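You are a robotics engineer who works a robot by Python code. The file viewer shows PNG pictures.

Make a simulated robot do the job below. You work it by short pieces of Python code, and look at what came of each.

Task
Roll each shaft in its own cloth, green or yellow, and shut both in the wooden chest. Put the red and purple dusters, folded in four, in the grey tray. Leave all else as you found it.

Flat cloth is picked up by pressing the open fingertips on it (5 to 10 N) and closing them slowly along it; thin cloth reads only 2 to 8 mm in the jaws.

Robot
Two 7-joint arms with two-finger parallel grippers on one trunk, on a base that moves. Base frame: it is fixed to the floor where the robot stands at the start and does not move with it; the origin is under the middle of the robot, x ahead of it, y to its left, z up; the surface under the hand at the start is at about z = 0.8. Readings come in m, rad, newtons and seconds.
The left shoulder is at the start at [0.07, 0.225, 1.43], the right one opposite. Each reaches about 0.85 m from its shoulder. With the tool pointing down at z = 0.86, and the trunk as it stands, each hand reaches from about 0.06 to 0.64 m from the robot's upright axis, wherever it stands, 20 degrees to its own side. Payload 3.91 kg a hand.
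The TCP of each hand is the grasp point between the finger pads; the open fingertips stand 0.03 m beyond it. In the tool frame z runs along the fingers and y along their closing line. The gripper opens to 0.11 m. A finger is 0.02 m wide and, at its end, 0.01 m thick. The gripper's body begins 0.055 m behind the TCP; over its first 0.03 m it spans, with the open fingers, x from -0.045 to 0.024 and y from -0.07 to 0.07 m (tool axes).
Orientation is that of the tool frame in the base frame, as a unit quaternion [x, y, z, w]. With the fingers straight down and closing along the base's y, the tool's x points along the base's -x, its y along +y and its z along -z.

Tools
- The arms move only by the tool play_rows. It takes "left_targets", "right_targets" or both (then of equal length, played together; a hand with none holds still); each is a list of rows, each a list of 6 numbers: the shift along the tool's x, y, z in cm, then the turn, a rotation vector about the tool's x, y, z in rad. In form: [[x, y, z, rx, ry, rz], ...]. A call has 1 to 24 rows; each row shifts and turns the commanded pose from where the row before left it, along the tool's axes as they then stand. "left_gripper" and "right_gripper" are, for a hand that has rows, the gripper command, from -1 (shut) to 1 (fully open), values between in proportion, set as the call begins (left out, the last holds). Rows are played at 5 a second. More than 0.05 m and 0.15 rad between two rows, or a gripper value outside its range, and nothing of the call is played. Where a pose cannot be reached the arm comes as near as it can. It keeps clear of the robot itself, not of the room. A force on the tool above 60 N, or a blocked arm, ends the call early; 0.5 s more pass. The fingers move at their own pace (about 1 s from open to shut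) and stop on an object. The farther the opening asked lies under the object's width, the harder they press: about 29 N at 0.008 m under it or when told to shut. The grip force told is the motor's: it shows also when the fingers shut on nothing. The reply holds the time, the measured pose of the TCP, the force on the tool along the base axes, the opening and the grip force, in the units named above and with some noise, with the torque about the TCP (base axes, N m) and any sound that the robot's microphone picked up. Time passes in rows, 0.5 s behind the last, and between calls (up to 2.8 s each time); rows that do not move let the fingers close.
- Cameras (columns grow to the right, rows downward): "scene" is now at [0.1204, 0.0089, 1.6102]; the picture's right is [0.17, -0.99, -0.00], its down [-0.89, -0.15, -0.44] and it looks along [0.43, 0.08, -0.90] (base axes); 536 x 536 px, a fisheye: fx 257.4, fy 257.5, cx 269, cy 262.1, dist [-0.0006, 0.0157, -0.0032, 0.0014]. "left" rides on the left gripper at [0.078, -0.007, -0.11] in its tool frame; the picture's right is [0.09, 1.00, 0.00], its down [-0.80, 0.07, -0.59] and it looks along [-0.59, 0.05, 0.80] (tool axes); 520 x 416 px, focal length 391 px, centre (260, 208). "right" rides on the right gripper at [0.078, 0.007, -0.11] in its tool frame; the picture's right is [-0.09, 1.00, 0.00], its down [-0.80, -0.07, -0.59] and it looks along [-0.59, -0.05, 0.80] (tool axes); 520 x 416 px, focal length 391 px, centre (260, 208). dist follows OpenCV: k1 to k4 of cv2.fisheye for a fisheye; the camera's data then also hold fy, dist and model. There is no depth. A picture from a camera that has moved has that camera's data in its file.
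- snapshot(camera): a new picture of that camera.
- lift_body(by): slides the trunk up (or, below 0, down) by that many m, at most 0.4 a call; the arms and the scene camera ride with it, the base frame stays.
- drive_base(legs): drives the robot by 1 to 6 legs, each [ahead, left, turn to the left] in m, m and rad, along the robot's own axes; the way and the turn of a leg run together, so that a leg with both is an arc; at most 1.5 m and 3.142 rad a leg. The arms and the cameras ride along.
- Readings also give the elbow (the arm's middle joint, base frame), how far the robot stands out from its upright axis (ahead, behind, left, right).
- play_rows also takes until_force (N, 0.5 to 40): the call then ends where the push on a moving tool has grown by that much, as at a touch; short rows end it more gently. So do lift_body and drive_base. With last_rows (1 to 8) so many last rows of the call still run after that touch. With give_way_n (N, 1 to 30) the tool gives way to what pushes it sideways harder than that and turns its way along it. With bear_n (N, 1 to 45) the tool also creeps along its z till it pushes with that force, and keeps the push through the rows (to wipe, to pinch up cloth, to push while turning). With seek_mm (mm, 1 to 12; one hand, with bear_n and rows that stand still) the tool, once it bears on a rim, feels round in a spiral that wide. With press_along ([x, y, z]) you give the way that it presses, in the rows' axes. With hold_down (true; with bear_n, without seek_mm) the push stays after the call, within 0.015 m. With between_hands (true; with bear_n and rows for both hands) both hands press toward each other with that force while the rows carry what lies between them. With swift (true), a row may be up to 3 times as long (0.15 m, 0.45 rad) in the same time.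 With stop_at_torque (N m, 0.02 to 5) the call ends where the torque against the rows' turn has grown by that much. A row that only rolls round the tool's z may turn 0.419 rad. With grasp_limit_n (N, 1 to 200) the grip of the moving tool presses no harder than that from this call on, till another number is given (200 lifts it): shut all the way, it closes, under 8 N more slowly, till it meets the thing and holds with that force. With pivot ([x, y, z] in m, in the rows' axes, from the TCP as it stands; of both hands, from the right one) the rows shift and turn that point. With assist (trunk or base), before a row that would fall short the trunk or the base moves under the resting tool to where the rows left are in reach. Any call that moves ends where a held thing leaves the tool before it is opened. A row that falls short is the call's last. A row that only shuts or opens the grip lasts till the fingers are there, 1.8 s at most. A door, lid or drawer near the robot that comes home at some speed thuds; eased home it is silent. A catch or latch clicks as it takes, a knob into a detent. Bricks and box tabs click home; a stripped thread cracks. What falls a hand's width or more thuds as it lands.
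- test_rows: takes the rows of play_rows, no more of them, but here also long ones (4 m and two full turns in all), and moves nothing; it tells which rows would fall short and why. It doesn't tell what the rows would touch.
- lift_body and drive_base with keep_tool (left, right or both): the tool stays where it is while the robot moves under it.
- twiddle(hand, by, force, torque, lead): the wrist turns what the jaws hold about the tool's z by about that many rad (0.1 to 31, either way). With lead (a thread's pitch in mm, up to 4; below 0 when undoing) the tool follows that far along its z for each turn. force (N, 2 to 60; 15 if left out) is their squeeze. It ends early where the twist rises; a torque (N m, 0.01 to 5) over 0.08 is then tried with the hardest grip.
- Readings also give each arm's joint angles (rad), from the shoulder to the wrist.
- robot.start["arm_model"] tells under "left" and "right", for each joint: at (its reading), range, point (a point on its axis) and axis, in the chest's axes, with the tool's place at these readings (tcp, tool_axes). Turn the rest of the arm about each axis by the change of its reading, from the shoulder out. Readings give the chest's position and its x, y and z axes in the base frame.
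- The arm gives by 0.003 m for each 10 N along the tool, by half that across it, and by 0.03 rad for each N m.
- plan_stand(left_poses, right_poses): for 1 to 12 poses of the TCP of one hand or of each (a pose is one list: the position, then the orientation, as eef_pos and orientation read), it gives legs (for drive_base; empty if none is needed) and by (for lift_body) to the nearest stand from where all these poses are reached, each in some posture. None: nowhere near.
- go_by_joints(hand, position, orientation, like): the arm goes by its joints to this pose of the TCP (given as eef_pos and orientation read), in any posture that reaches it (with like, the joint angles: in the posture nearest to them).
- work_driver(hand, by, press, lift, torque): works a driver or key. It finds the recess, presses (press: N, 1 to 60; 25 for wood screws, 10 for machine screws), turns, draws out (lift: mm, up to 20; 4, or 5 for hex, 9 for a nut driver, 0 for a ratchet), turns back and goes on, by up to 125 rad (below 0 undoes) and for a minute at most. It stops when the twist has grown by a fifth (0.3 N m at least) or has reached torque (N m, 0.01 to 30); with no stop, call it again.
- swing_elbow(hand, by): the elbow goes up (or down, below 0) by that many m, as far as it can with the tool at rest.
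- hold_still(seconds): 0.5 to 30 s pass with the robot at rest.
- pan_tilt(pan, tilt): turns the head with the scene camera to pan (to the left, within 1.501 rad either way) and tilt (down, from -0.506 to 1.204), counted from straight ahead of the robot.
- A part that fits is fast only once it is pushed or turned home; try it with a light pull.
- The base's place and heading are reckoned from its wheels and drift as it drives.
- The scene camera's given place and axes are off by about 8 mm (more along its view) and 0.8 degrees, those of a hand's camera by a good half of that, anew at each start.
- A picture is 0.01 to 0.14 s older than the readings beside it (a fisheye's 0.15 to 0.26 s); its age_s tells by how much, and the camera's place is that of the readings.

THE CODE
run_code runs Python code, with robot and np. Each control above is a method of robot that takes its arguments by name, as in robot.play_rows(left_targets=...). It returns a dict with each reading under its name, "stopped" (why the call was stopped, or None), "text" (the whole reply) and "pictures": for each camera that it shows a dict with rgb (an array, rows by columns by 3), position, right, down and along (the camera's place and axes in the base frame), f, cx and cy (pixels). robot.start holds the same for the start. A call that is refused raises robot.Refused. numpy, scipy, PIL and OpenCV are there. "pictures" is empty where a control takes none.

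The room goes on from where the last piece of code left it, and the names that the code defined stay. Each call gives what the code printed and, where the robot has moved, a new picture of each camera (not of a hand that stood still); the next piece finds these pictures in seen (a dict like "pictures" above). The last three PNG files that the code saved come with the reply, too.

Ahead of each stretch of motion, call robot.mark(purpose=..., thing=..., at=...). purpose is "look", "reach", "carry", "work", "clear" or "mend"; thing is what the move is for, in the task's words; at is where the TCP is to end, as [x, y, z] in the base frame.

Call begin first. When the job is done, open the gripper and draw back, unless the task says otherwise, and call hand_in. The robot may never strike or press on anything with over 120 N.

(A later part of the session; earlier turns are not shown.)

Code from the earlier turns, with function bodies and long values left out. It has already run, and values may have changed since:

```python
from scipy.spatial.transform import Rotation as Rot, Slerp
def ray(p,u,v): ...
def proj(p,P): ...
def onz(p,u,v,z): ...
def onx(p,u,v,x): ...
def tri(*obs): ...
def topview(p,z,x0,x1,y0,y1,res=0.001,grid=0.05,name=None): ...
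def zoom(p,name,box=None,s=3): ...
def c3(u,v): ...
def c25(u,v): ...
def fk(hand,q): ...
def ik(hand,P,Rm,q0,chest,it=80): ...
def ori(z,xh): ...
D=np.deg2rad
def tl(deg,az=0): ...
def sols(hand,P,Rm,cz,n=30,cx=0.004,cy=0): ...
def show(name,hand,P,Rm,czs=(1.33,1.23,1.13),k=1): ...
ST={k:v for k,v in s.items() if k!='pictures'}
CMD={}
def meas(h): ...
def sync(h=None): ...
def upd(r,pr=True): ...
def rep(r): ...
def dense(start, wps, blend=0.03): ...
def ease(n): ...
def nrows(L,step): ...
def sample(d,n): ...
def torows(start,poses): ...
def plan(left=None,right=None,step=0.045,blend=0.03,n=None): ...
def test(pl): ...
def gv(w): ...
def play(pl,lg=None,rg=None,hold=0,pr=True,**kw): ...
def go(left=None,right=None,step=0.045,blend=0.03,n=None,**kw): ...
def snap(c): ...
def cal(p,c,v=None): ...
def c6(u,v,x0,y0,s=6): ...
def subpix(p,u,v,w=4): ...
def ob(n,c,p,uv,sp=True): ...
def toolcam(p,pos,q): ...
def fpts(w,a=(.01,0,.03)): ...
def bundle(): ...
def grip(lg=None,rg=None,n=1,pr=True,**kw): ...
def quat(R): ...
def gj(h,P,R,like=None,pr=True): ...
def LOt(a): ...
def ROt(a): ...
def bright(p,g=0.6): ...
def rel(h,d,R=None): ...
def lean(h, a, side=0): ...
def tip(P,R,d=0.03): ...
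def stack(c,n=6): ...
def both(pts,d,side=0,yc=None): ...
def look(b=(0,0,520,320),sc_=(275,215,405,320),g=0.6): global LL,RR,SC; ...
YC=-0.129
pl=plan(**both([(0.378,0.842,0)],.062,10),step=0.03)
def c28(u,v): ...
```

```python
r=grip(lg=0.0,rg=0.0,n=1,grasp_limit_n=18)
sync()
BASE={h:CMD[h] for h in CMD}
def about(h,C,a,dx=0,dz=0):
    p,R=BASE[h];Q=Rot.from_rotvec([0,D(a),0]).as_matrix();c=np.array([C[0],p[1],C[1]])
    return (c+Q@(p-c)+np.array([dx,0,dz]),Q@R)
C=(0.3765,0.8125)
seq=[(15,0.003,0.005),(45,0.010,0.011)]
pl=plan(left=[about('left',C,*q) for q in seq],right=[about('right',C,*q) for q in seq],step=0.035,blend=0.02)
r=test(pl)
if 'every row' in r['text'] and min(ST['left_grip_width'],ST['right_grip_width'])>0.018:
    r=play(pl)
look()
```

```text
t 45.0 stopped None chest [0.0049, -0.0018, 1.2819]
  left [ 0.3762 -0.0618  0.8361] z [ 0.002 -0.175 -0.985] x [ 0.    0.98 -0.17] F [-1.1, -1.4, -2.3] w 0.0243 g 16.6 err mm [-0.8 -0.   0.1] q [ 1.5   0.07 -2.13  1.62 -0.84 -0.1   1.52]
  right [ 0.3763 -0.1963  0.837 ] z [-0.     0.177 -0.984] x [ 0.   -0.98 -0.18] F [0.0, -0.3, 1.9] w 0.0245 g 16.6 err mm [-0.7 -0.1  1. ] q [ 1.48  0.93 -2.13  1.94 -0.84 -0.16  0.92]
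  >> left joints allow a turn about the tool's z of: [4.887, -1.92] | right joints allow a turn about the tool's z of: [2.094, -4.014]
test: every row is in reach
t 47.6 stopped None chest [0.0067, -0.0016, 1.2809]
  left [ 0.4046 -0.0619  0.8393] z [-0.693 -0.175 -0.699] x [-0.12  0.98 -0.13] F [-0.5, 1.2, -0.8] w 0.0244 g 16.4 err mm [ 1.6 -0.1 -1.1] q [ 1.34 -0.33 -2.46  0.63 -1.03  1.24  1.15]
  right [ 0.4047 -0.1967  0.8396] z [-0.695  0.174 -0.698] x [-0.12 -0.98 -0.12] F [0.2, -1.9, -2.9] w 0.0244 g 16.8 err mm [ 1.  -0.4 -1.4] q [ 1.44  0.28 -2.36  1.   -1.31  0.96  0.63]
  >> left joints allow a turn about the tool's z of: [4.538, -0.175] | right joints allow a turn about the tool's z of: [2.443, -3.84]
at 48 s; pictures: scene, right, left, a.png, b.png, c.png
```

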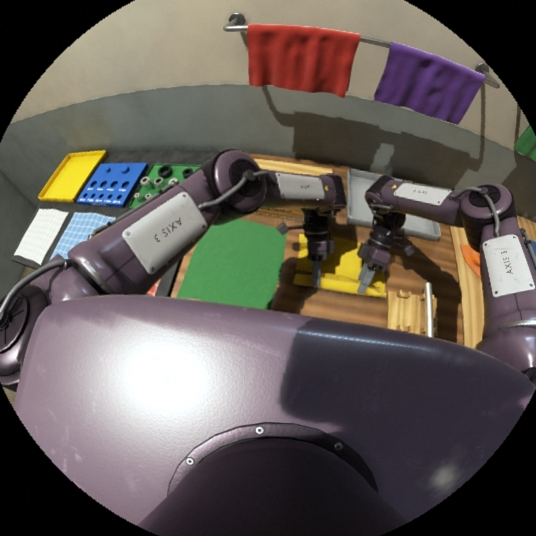

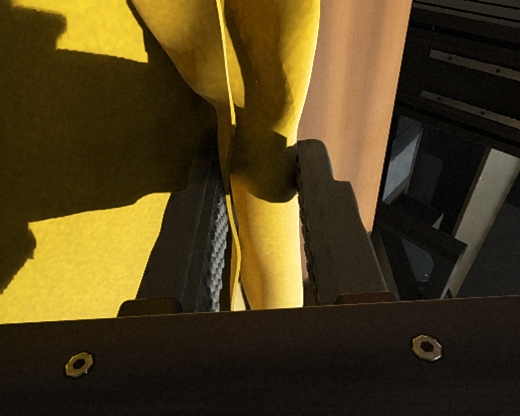

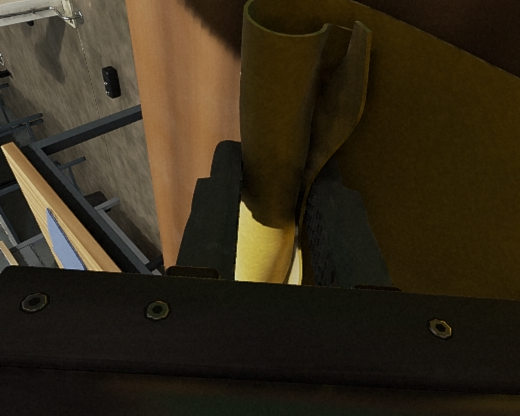

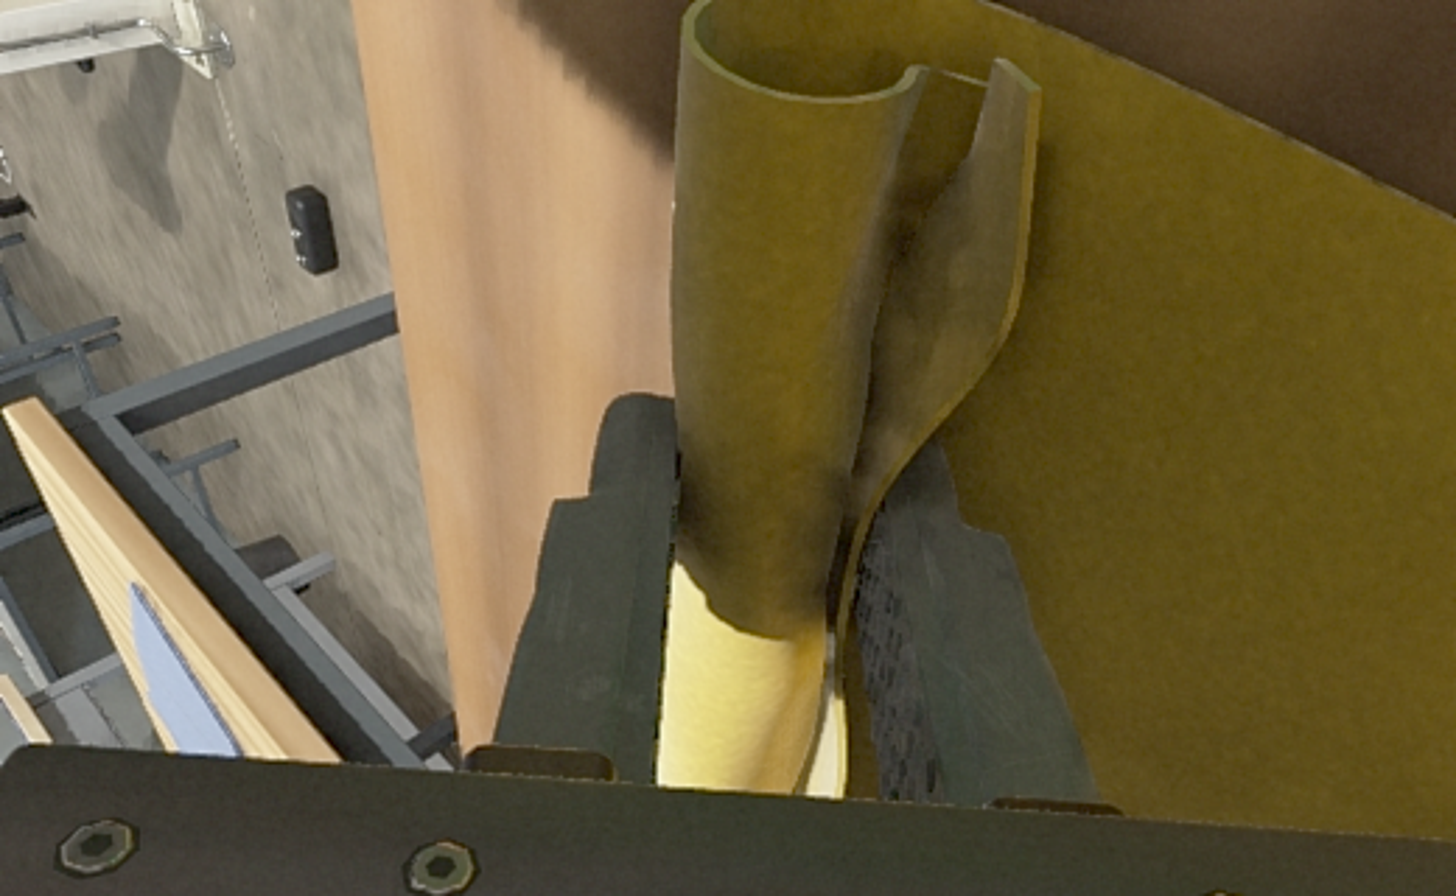

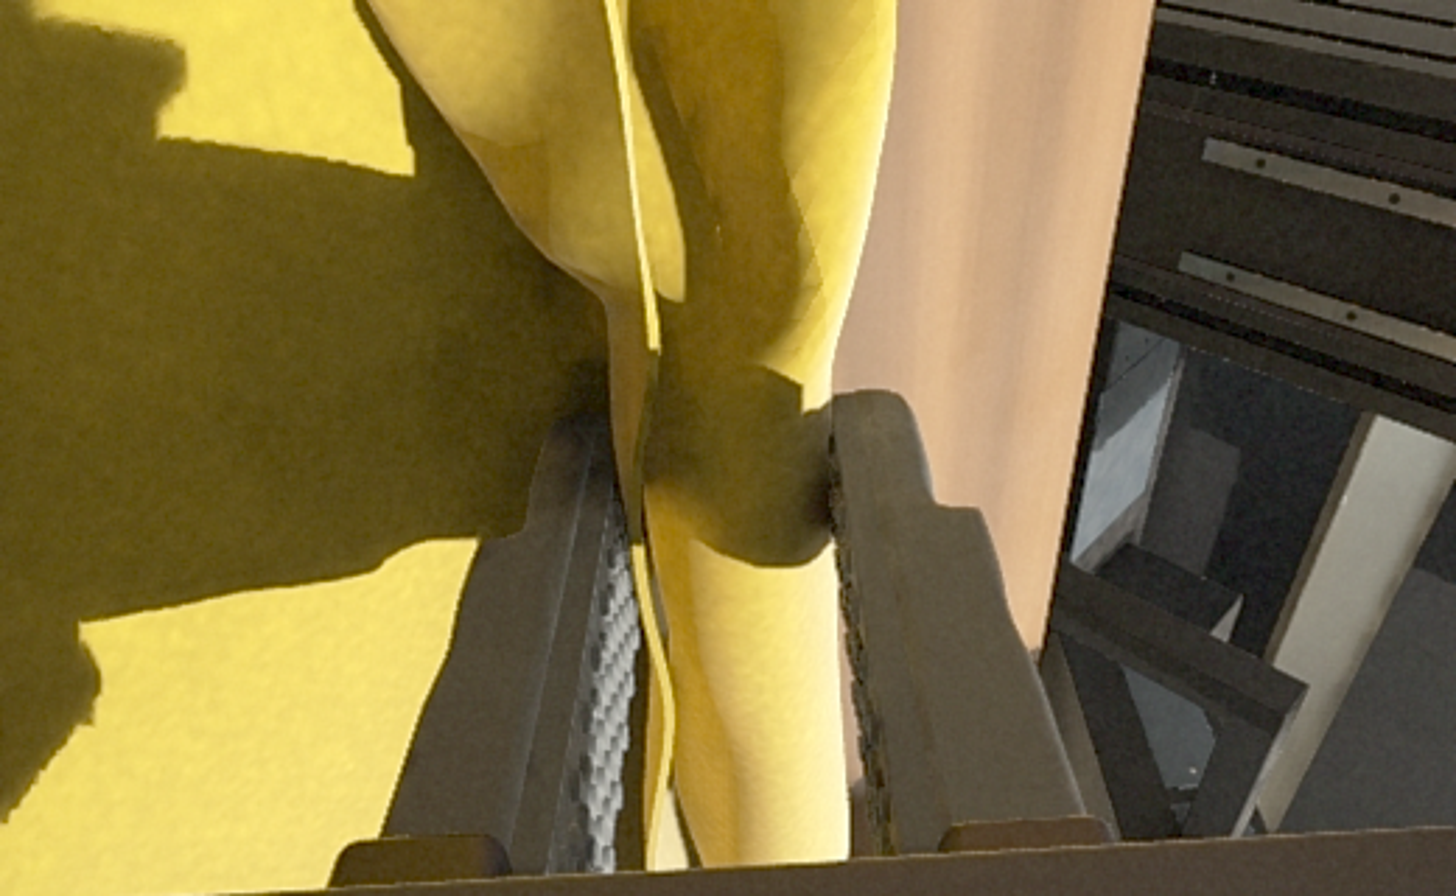

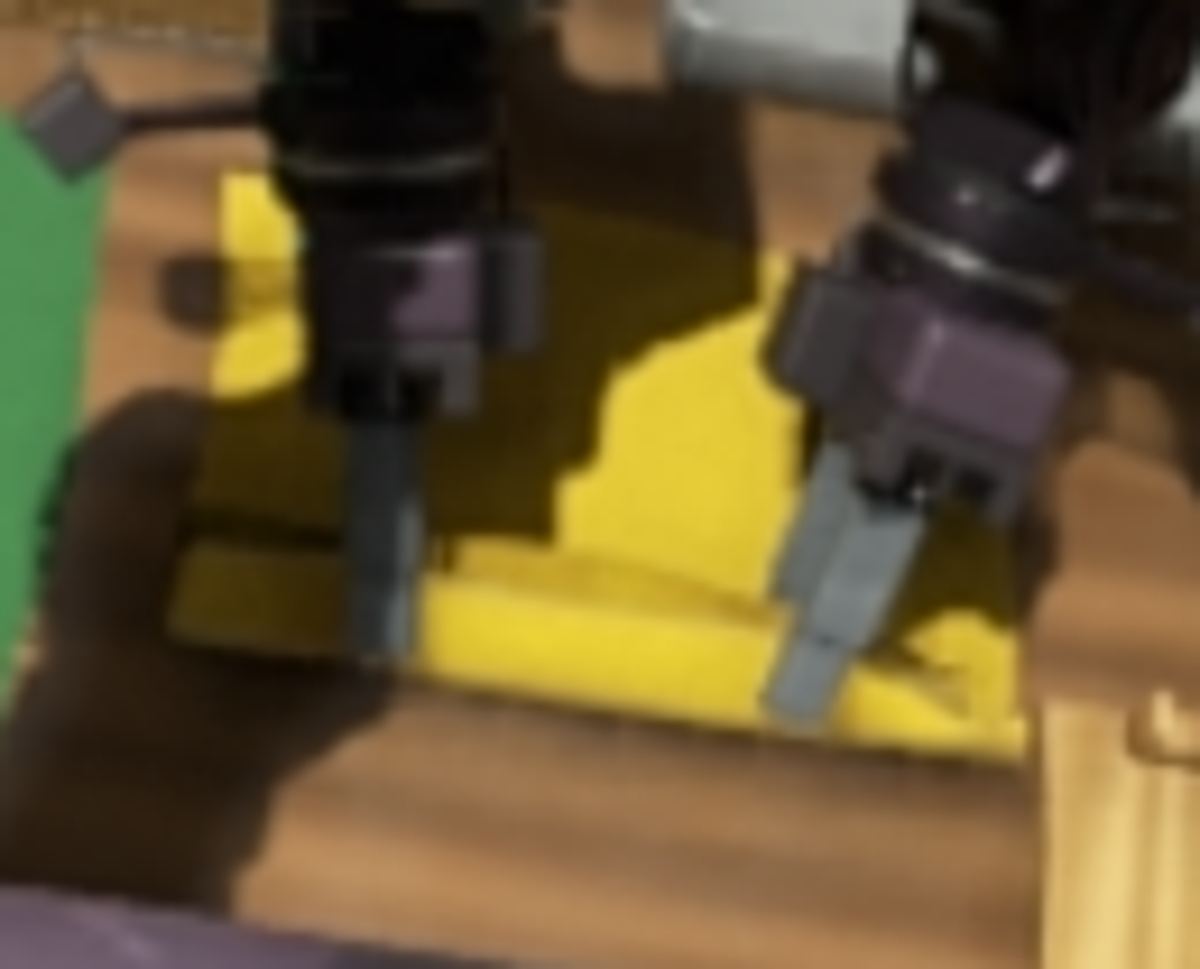

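```python
seq=[(38,0.011,0.008),(18,0.008,0.002)]
r=go(left=[about('left',C,*q) for q in seq],right=[about('right',C,*q) for q in seq],step=0.035,blend=0.02)
robot.mark(purpose='work',thing='brass shaft in the yellow cloth',at=[0.38,YC-.067,0.865])
r=grip(lg=0.032,rg=0.032,n=1,grasp_limit_n=200,pr=False)
def back(h,d): return (CMD[h][0]-d*CMD[h][1][:,2],CMD[h][1])
b=both([(0.384,0.84,0)],.062,10)
r=go(left=[back('left',0.022)]+b['left'],right=[back('right',0.022)]+b['right'],step=0.03,blend=0.01)
look()
```

```text
t 49.6 stopped None chest [0.0048, -0.0016, 1.2815]
  left [ 0.392  -0.0618  0.8377] z [-0.306 -0.174 -0.936] x [-0.05  0.98 -0.17] F [-0.8, -0.1, 4.1] w 0.0243 g 16.6 err mm [ 0.5 -0.   0.7] q [ 1.43  0.03 -2.05  1.32 -0.97  0.32  1.35]
  right [ 0.3919 -0.1962  0.8378] z [-0.301  0.18  -0.937] x [-0.06 -0.98 -0.17] F [1.2, 2.1, 1.8] w 0.0244 g 16.4 err mm [ 0.   0.1 -0.1] q [ 1.5   0.73 -2.13  1.65 -1.02  0.26  0.93]
  >> left joints allow a turn about the tool's z of: [4.712, -1.92] | right joints allow a turn about the tool's z of: [2.269, -4.014]
t 52.5 stopped None chest [0.0049, -0.0019, 1.2805]
  left [ 0.384  -0.0618  0.8696] z [-0.001 -0.17  -0.985] x [-0.    0.99 -0.17] F [-0.2, 0.1, -0.9] w 0.0323 g 0.0 err mm [ 0.  -0.   0.1] q [ 1.53  0.11 -2.04  1.66 -0.93 -0.08  1.54]
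  right [ 0.3836 -0.196   0.8692] z [-0.001  0.17  -0.985] x [-0.   -0.99 -0.17] F [0.2, -1.7, 0.1] w 0.0324 g 0.2 err mm [-0.4  0.2 -0.3] q [ 1.6   0.94 -2.15  2.   -0.9  -0.12  0.98]
  >> left joints allow a turn about the tool's z of: [4.887, -1.745] | right joints allow a turn about the tool's z of: [2.094, -4.014]
at 53 s; pictures: scene, right, left, a.png, b.png, c.png
```

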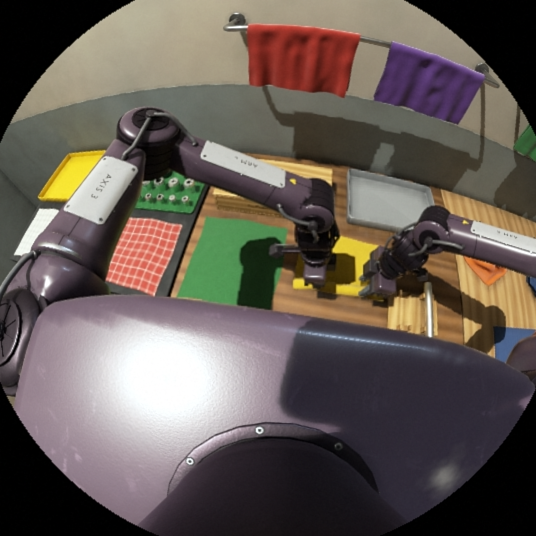

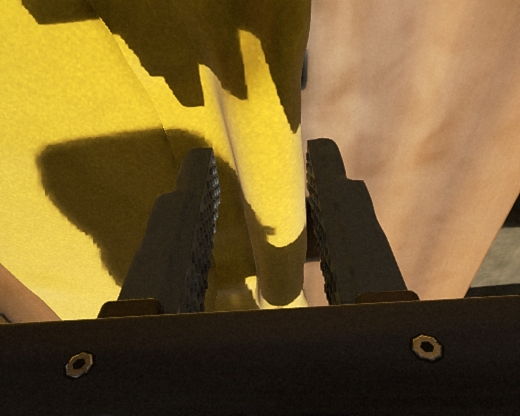

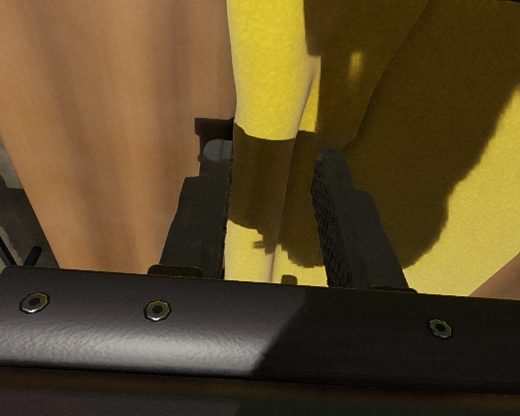

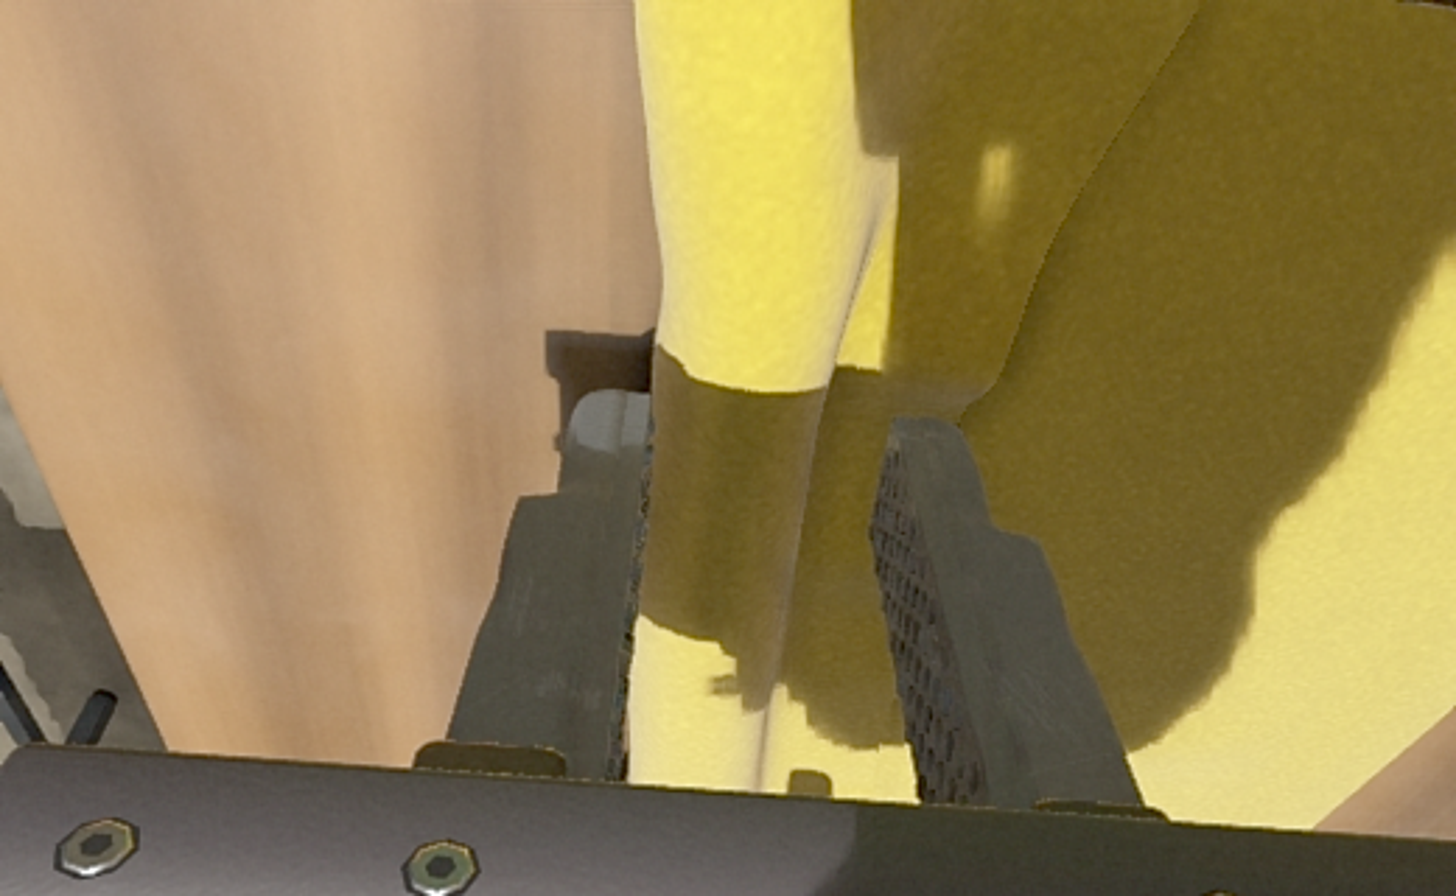

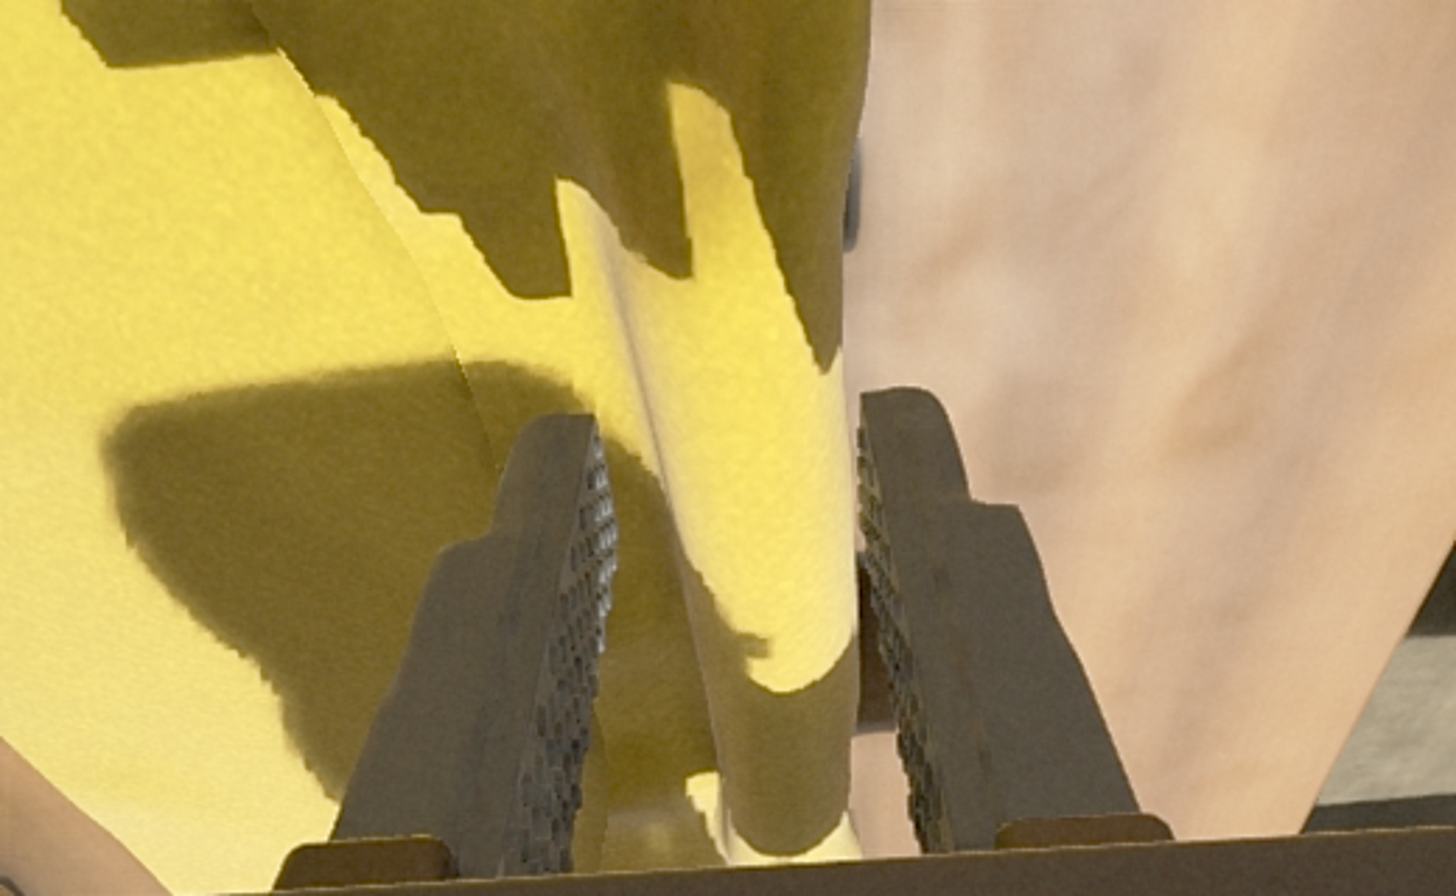

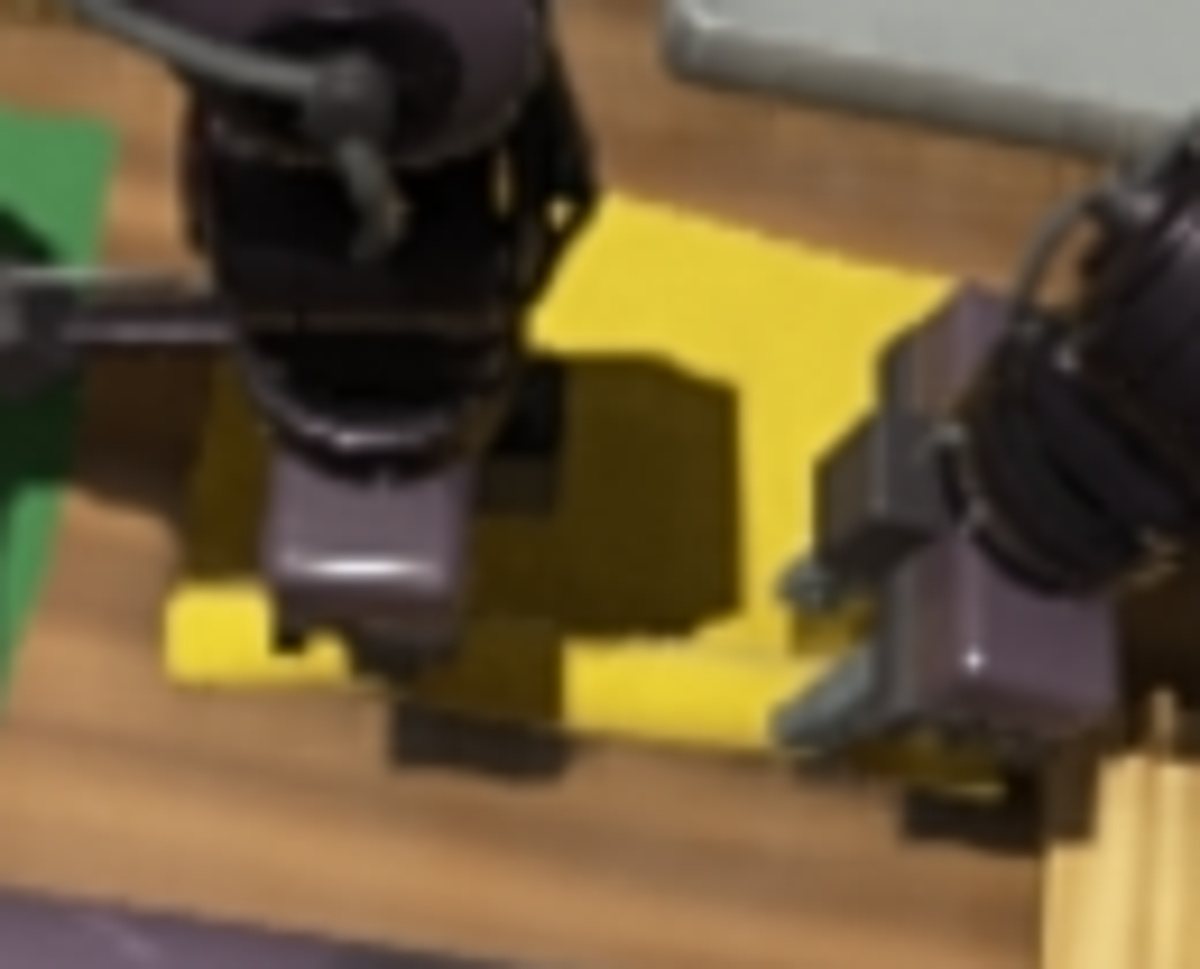

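```python
print([onz(p,*c28(*uv),.812)[:2] for p,uv in[(RR,(842,350)),(RR,(660,480)),(RR,(857,640)),(RR,(715,700)),(LL,(655,345)),(LL,(828,385)),(LL,(640,615)),(LL,(780,690))]])
robot.mark(purpose='work',thing='brass shaft in the yellow cloth',at=[0.40,YC-.067,0.868])
r=go(**both([(0.378,0.83,0),(0.378,0.8065,0)],.062,10),step=0.012,blend=0.005,lg=0.037,rg=0.037,pr=False)
r=grip(lg=0.0,rg=0.0,n=1,grasp_limit_n=20)
sync();BASE={h:CMD[h] for h in CMD};C=(0.3775,0.8125)
seq=[(5,0.002,0.012),(35,0.006,0.034)]
if min(ST['left_grip_width'],ST['right_grip_width'])>0.018:
    r=go(left=[about('left',C,*q) for q in seq],right=[about('right',C,*q) for q in seq],step=0.035,blend=0.015)
look()
```

```text
[array([ 0.3664, -0.1894]), array([ 0.3974, -0.1664]), array([ 0.3643, -0.1213]), array([ 0.394 , -0.1054]), array([ 0.366 , -0.0672]), array([ 0.3951, -0.0718]), array([ 0.3661, -0.1325]), array([ 0.3978, -0.1533])]
t 55.2 stopped None chest [0.0049, -0.0014, 1.2805]
  left [ 0.3787 -0.061   0.8372] z [-0.001 -0.176 -0.984] x [-0.    0.98 -0.18] F [-0.4, -1.6, 1.6] w 0.024 g 17.4 err mm [0.7 0.8 1.2] q [ 1.46  0.09 -2.07  1.61 -0.88 -0.12  1.49]
  right [ 0.3796 -0.1955  0.8374] z [ 0.007  0.173 -0.985] x [ 0.   -0.98 -0.17] F [2.4, 0.1, 5.5] w 0.0246 g 18.2 err mm [1.6 0.7 1.4] q [ 1.52  0.91 -2.17  1.94 -0.82 -0.16  0.93]
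  >> left joints allow a turn about the tool's z of: [4.887, -1.92] | right joints allow a turn about the tool's z of: [2.094, -4.014]
t 57.3 stopped None chest [0.0068, -0.0018, 1.2802]
  left [ 0.3996 -0.0614  0.8656] z [-0.563 -0.173 -0.808] x [-0.1   0.98 -0.14] F [-1.5, -0.1, -3.9] w 0.0239 g 17.5 err mm [ 0.9 -0.4 -0.4] q [ 1.43 -0.09 -2.08  1.01 -1.15  0.75  1.19]
  right [ 0.3987 -0.1961  0.864 ] z [-0.562  0.176 -0.809] x [-0.1  -0.98 -0.14] F [-0.6, -2.4, -3.4] w 0.024 g 16.1 err mm [-0.8 -0.6 -1.7] q [ 1.52  0.54 -2.17  1.37 -1.24  0.64  0.82]
  >> left joints allow a turn about the tool's z of: [4.712, -1.92] | right joints allow a turn about the tool's z of: [2.269, -4.014]
at 57 s; pictures: scene, right, left, a.png, b.png, c.png
```

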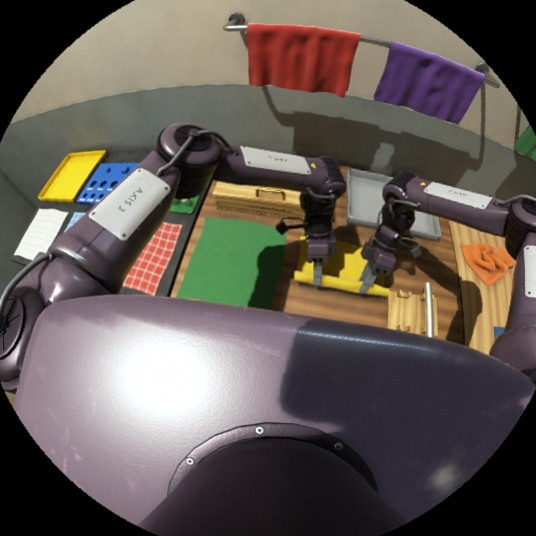

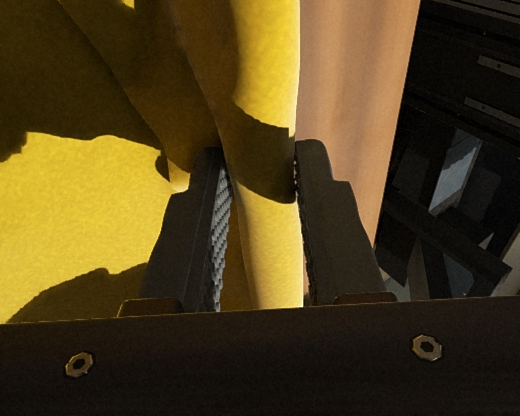

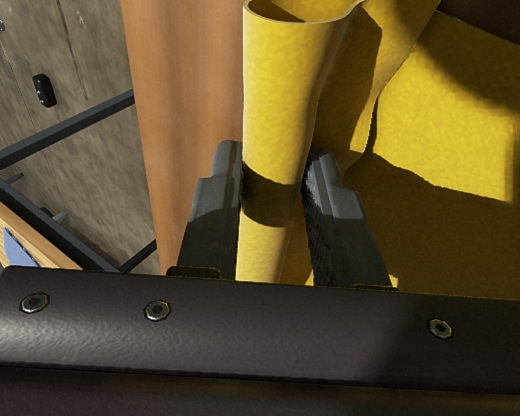

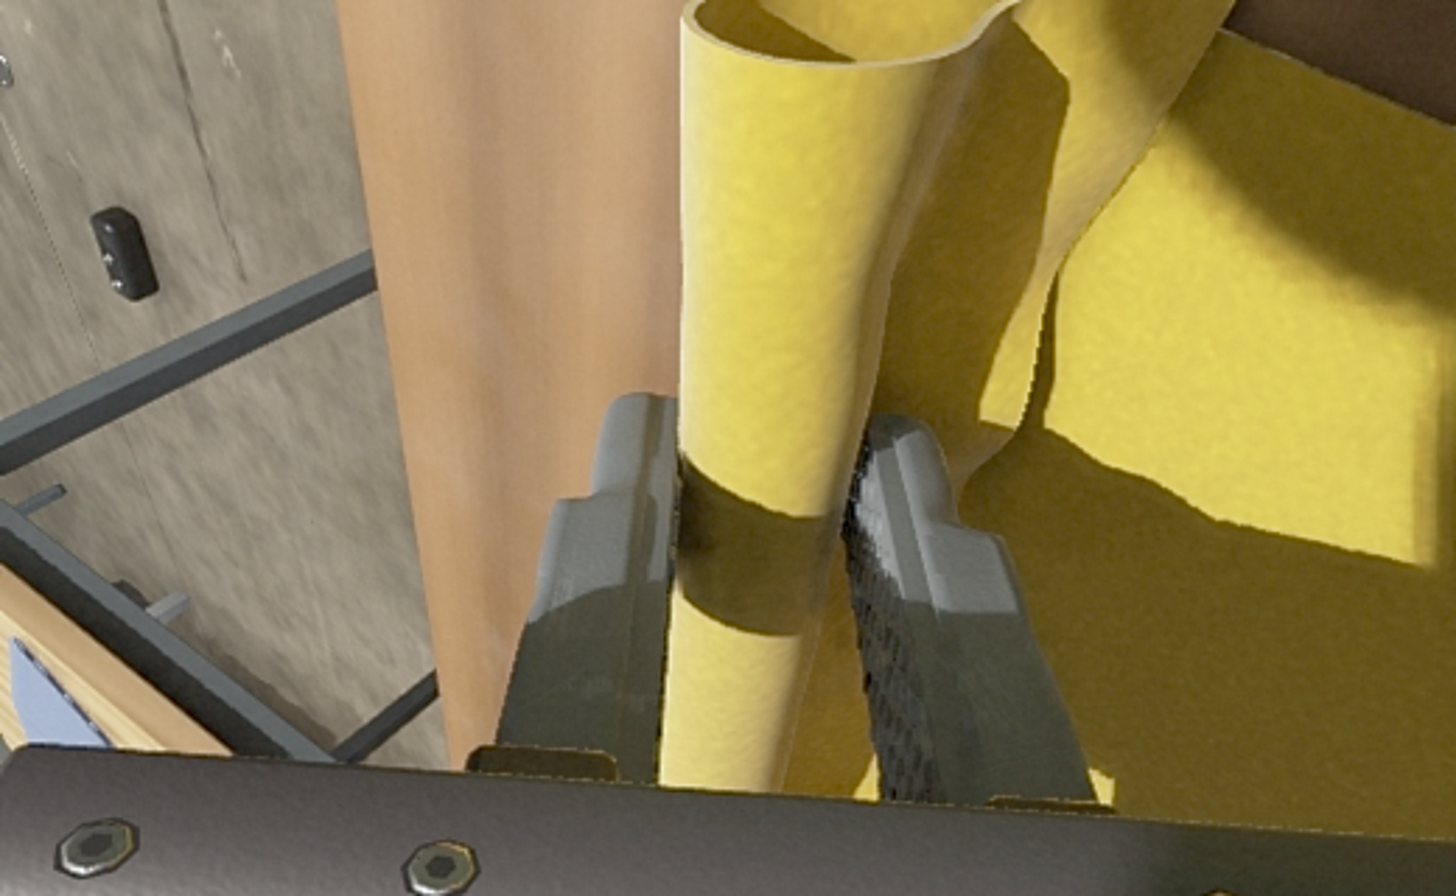

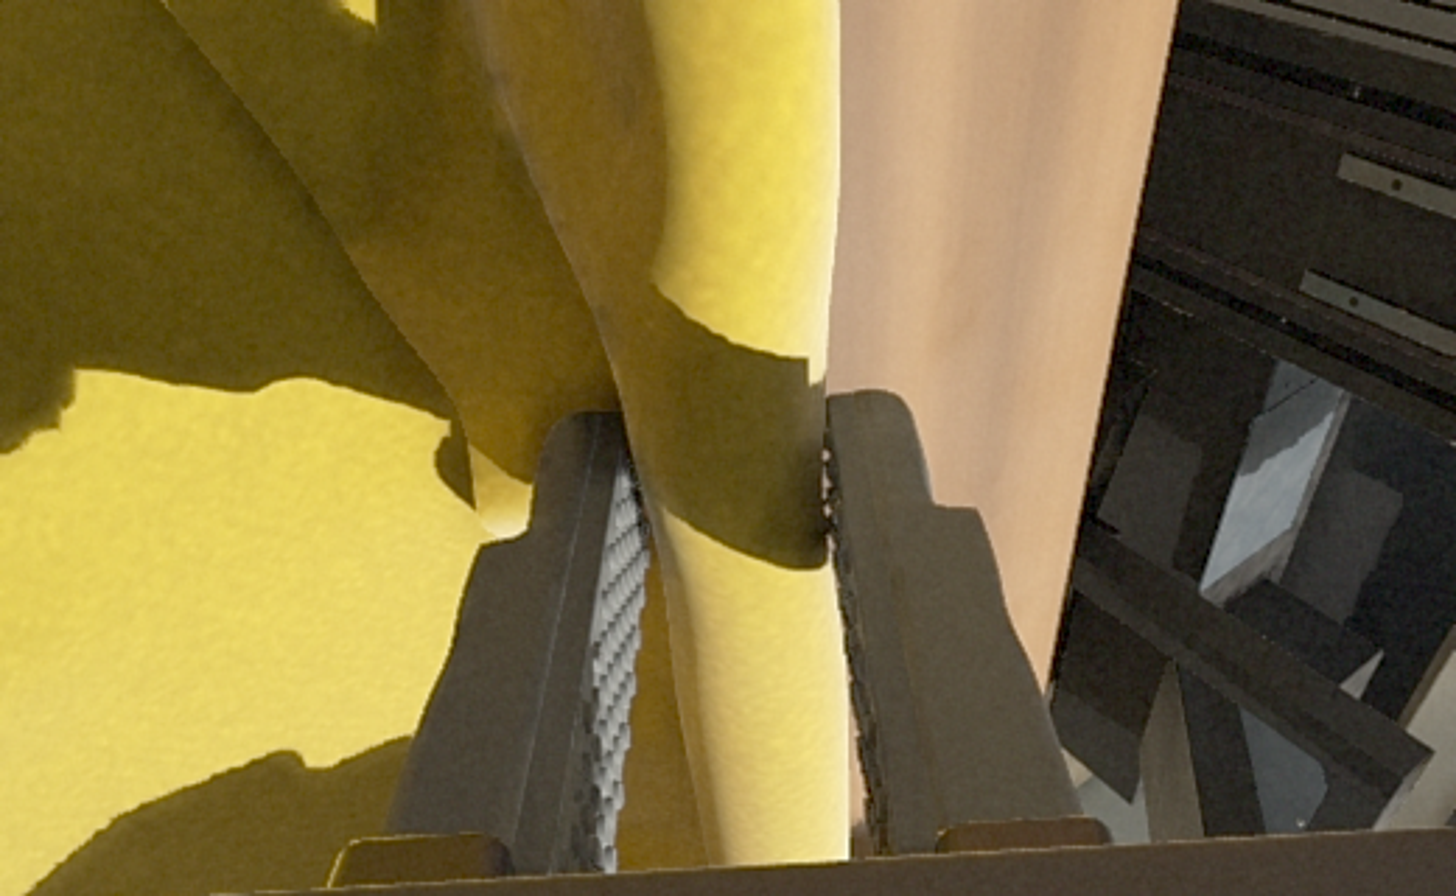

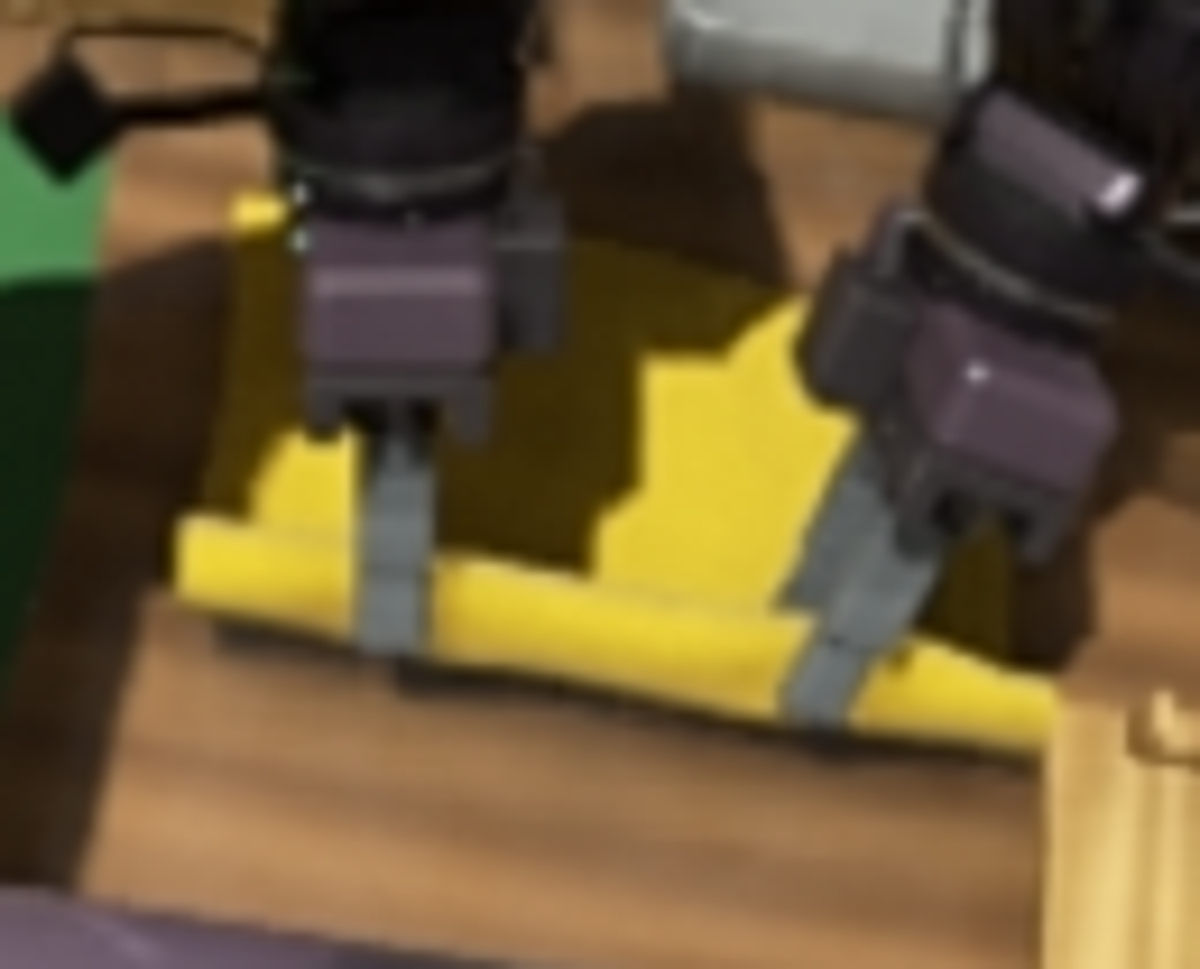

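```python
seq=[(35,0.018,0.041),(35,0.036,0.034),(30,0.046,0.020)]
pl=plan(left=[about('left',C,*q) for q in seq],right=[about('right',C,*q) for q in seq],step=0.012,blend=0.008)
r=test(pl)
if 'every row' in r['text']: r=play(pl)
look()
```

```text
test: every row is in reach
t 59.5 stopped None chest [0.0069, -0.0017, 1.2802]
  left [ 0.4382 -0.0619  0.852 ] z [-0.496 -0.17  -0.852] x [-0.08  0.99 -0.15] F [-1.1, 0.9, -1.4] w 0.0239 g 17.6 err mm [ 1.3 -0.9 -1.3] q [ 1.42 -0.18 -2.17  0.83 -1.12  0.79  1.12]
  right [ 0.4372 -0.1967  0.8499] z [-0.495  0.177 -0.851] x [-0.09 -0.98 -0.15] F [-0.2, -3.3, -1.1] w 0.024 g 16.7 err mm [-0.6 -1.2 -3.1] q [ 1.5   0.48 -2.17  1.23 -1.2   0.63  0.77]
  >> left joints allow a turn about the tool's z of: [4.712, -2.094] | right joints allow a turn about the tool's z of: [2.269, -4.014]
at 60 s; pictures: scene, right, left, a.png, b.png, c.png
```

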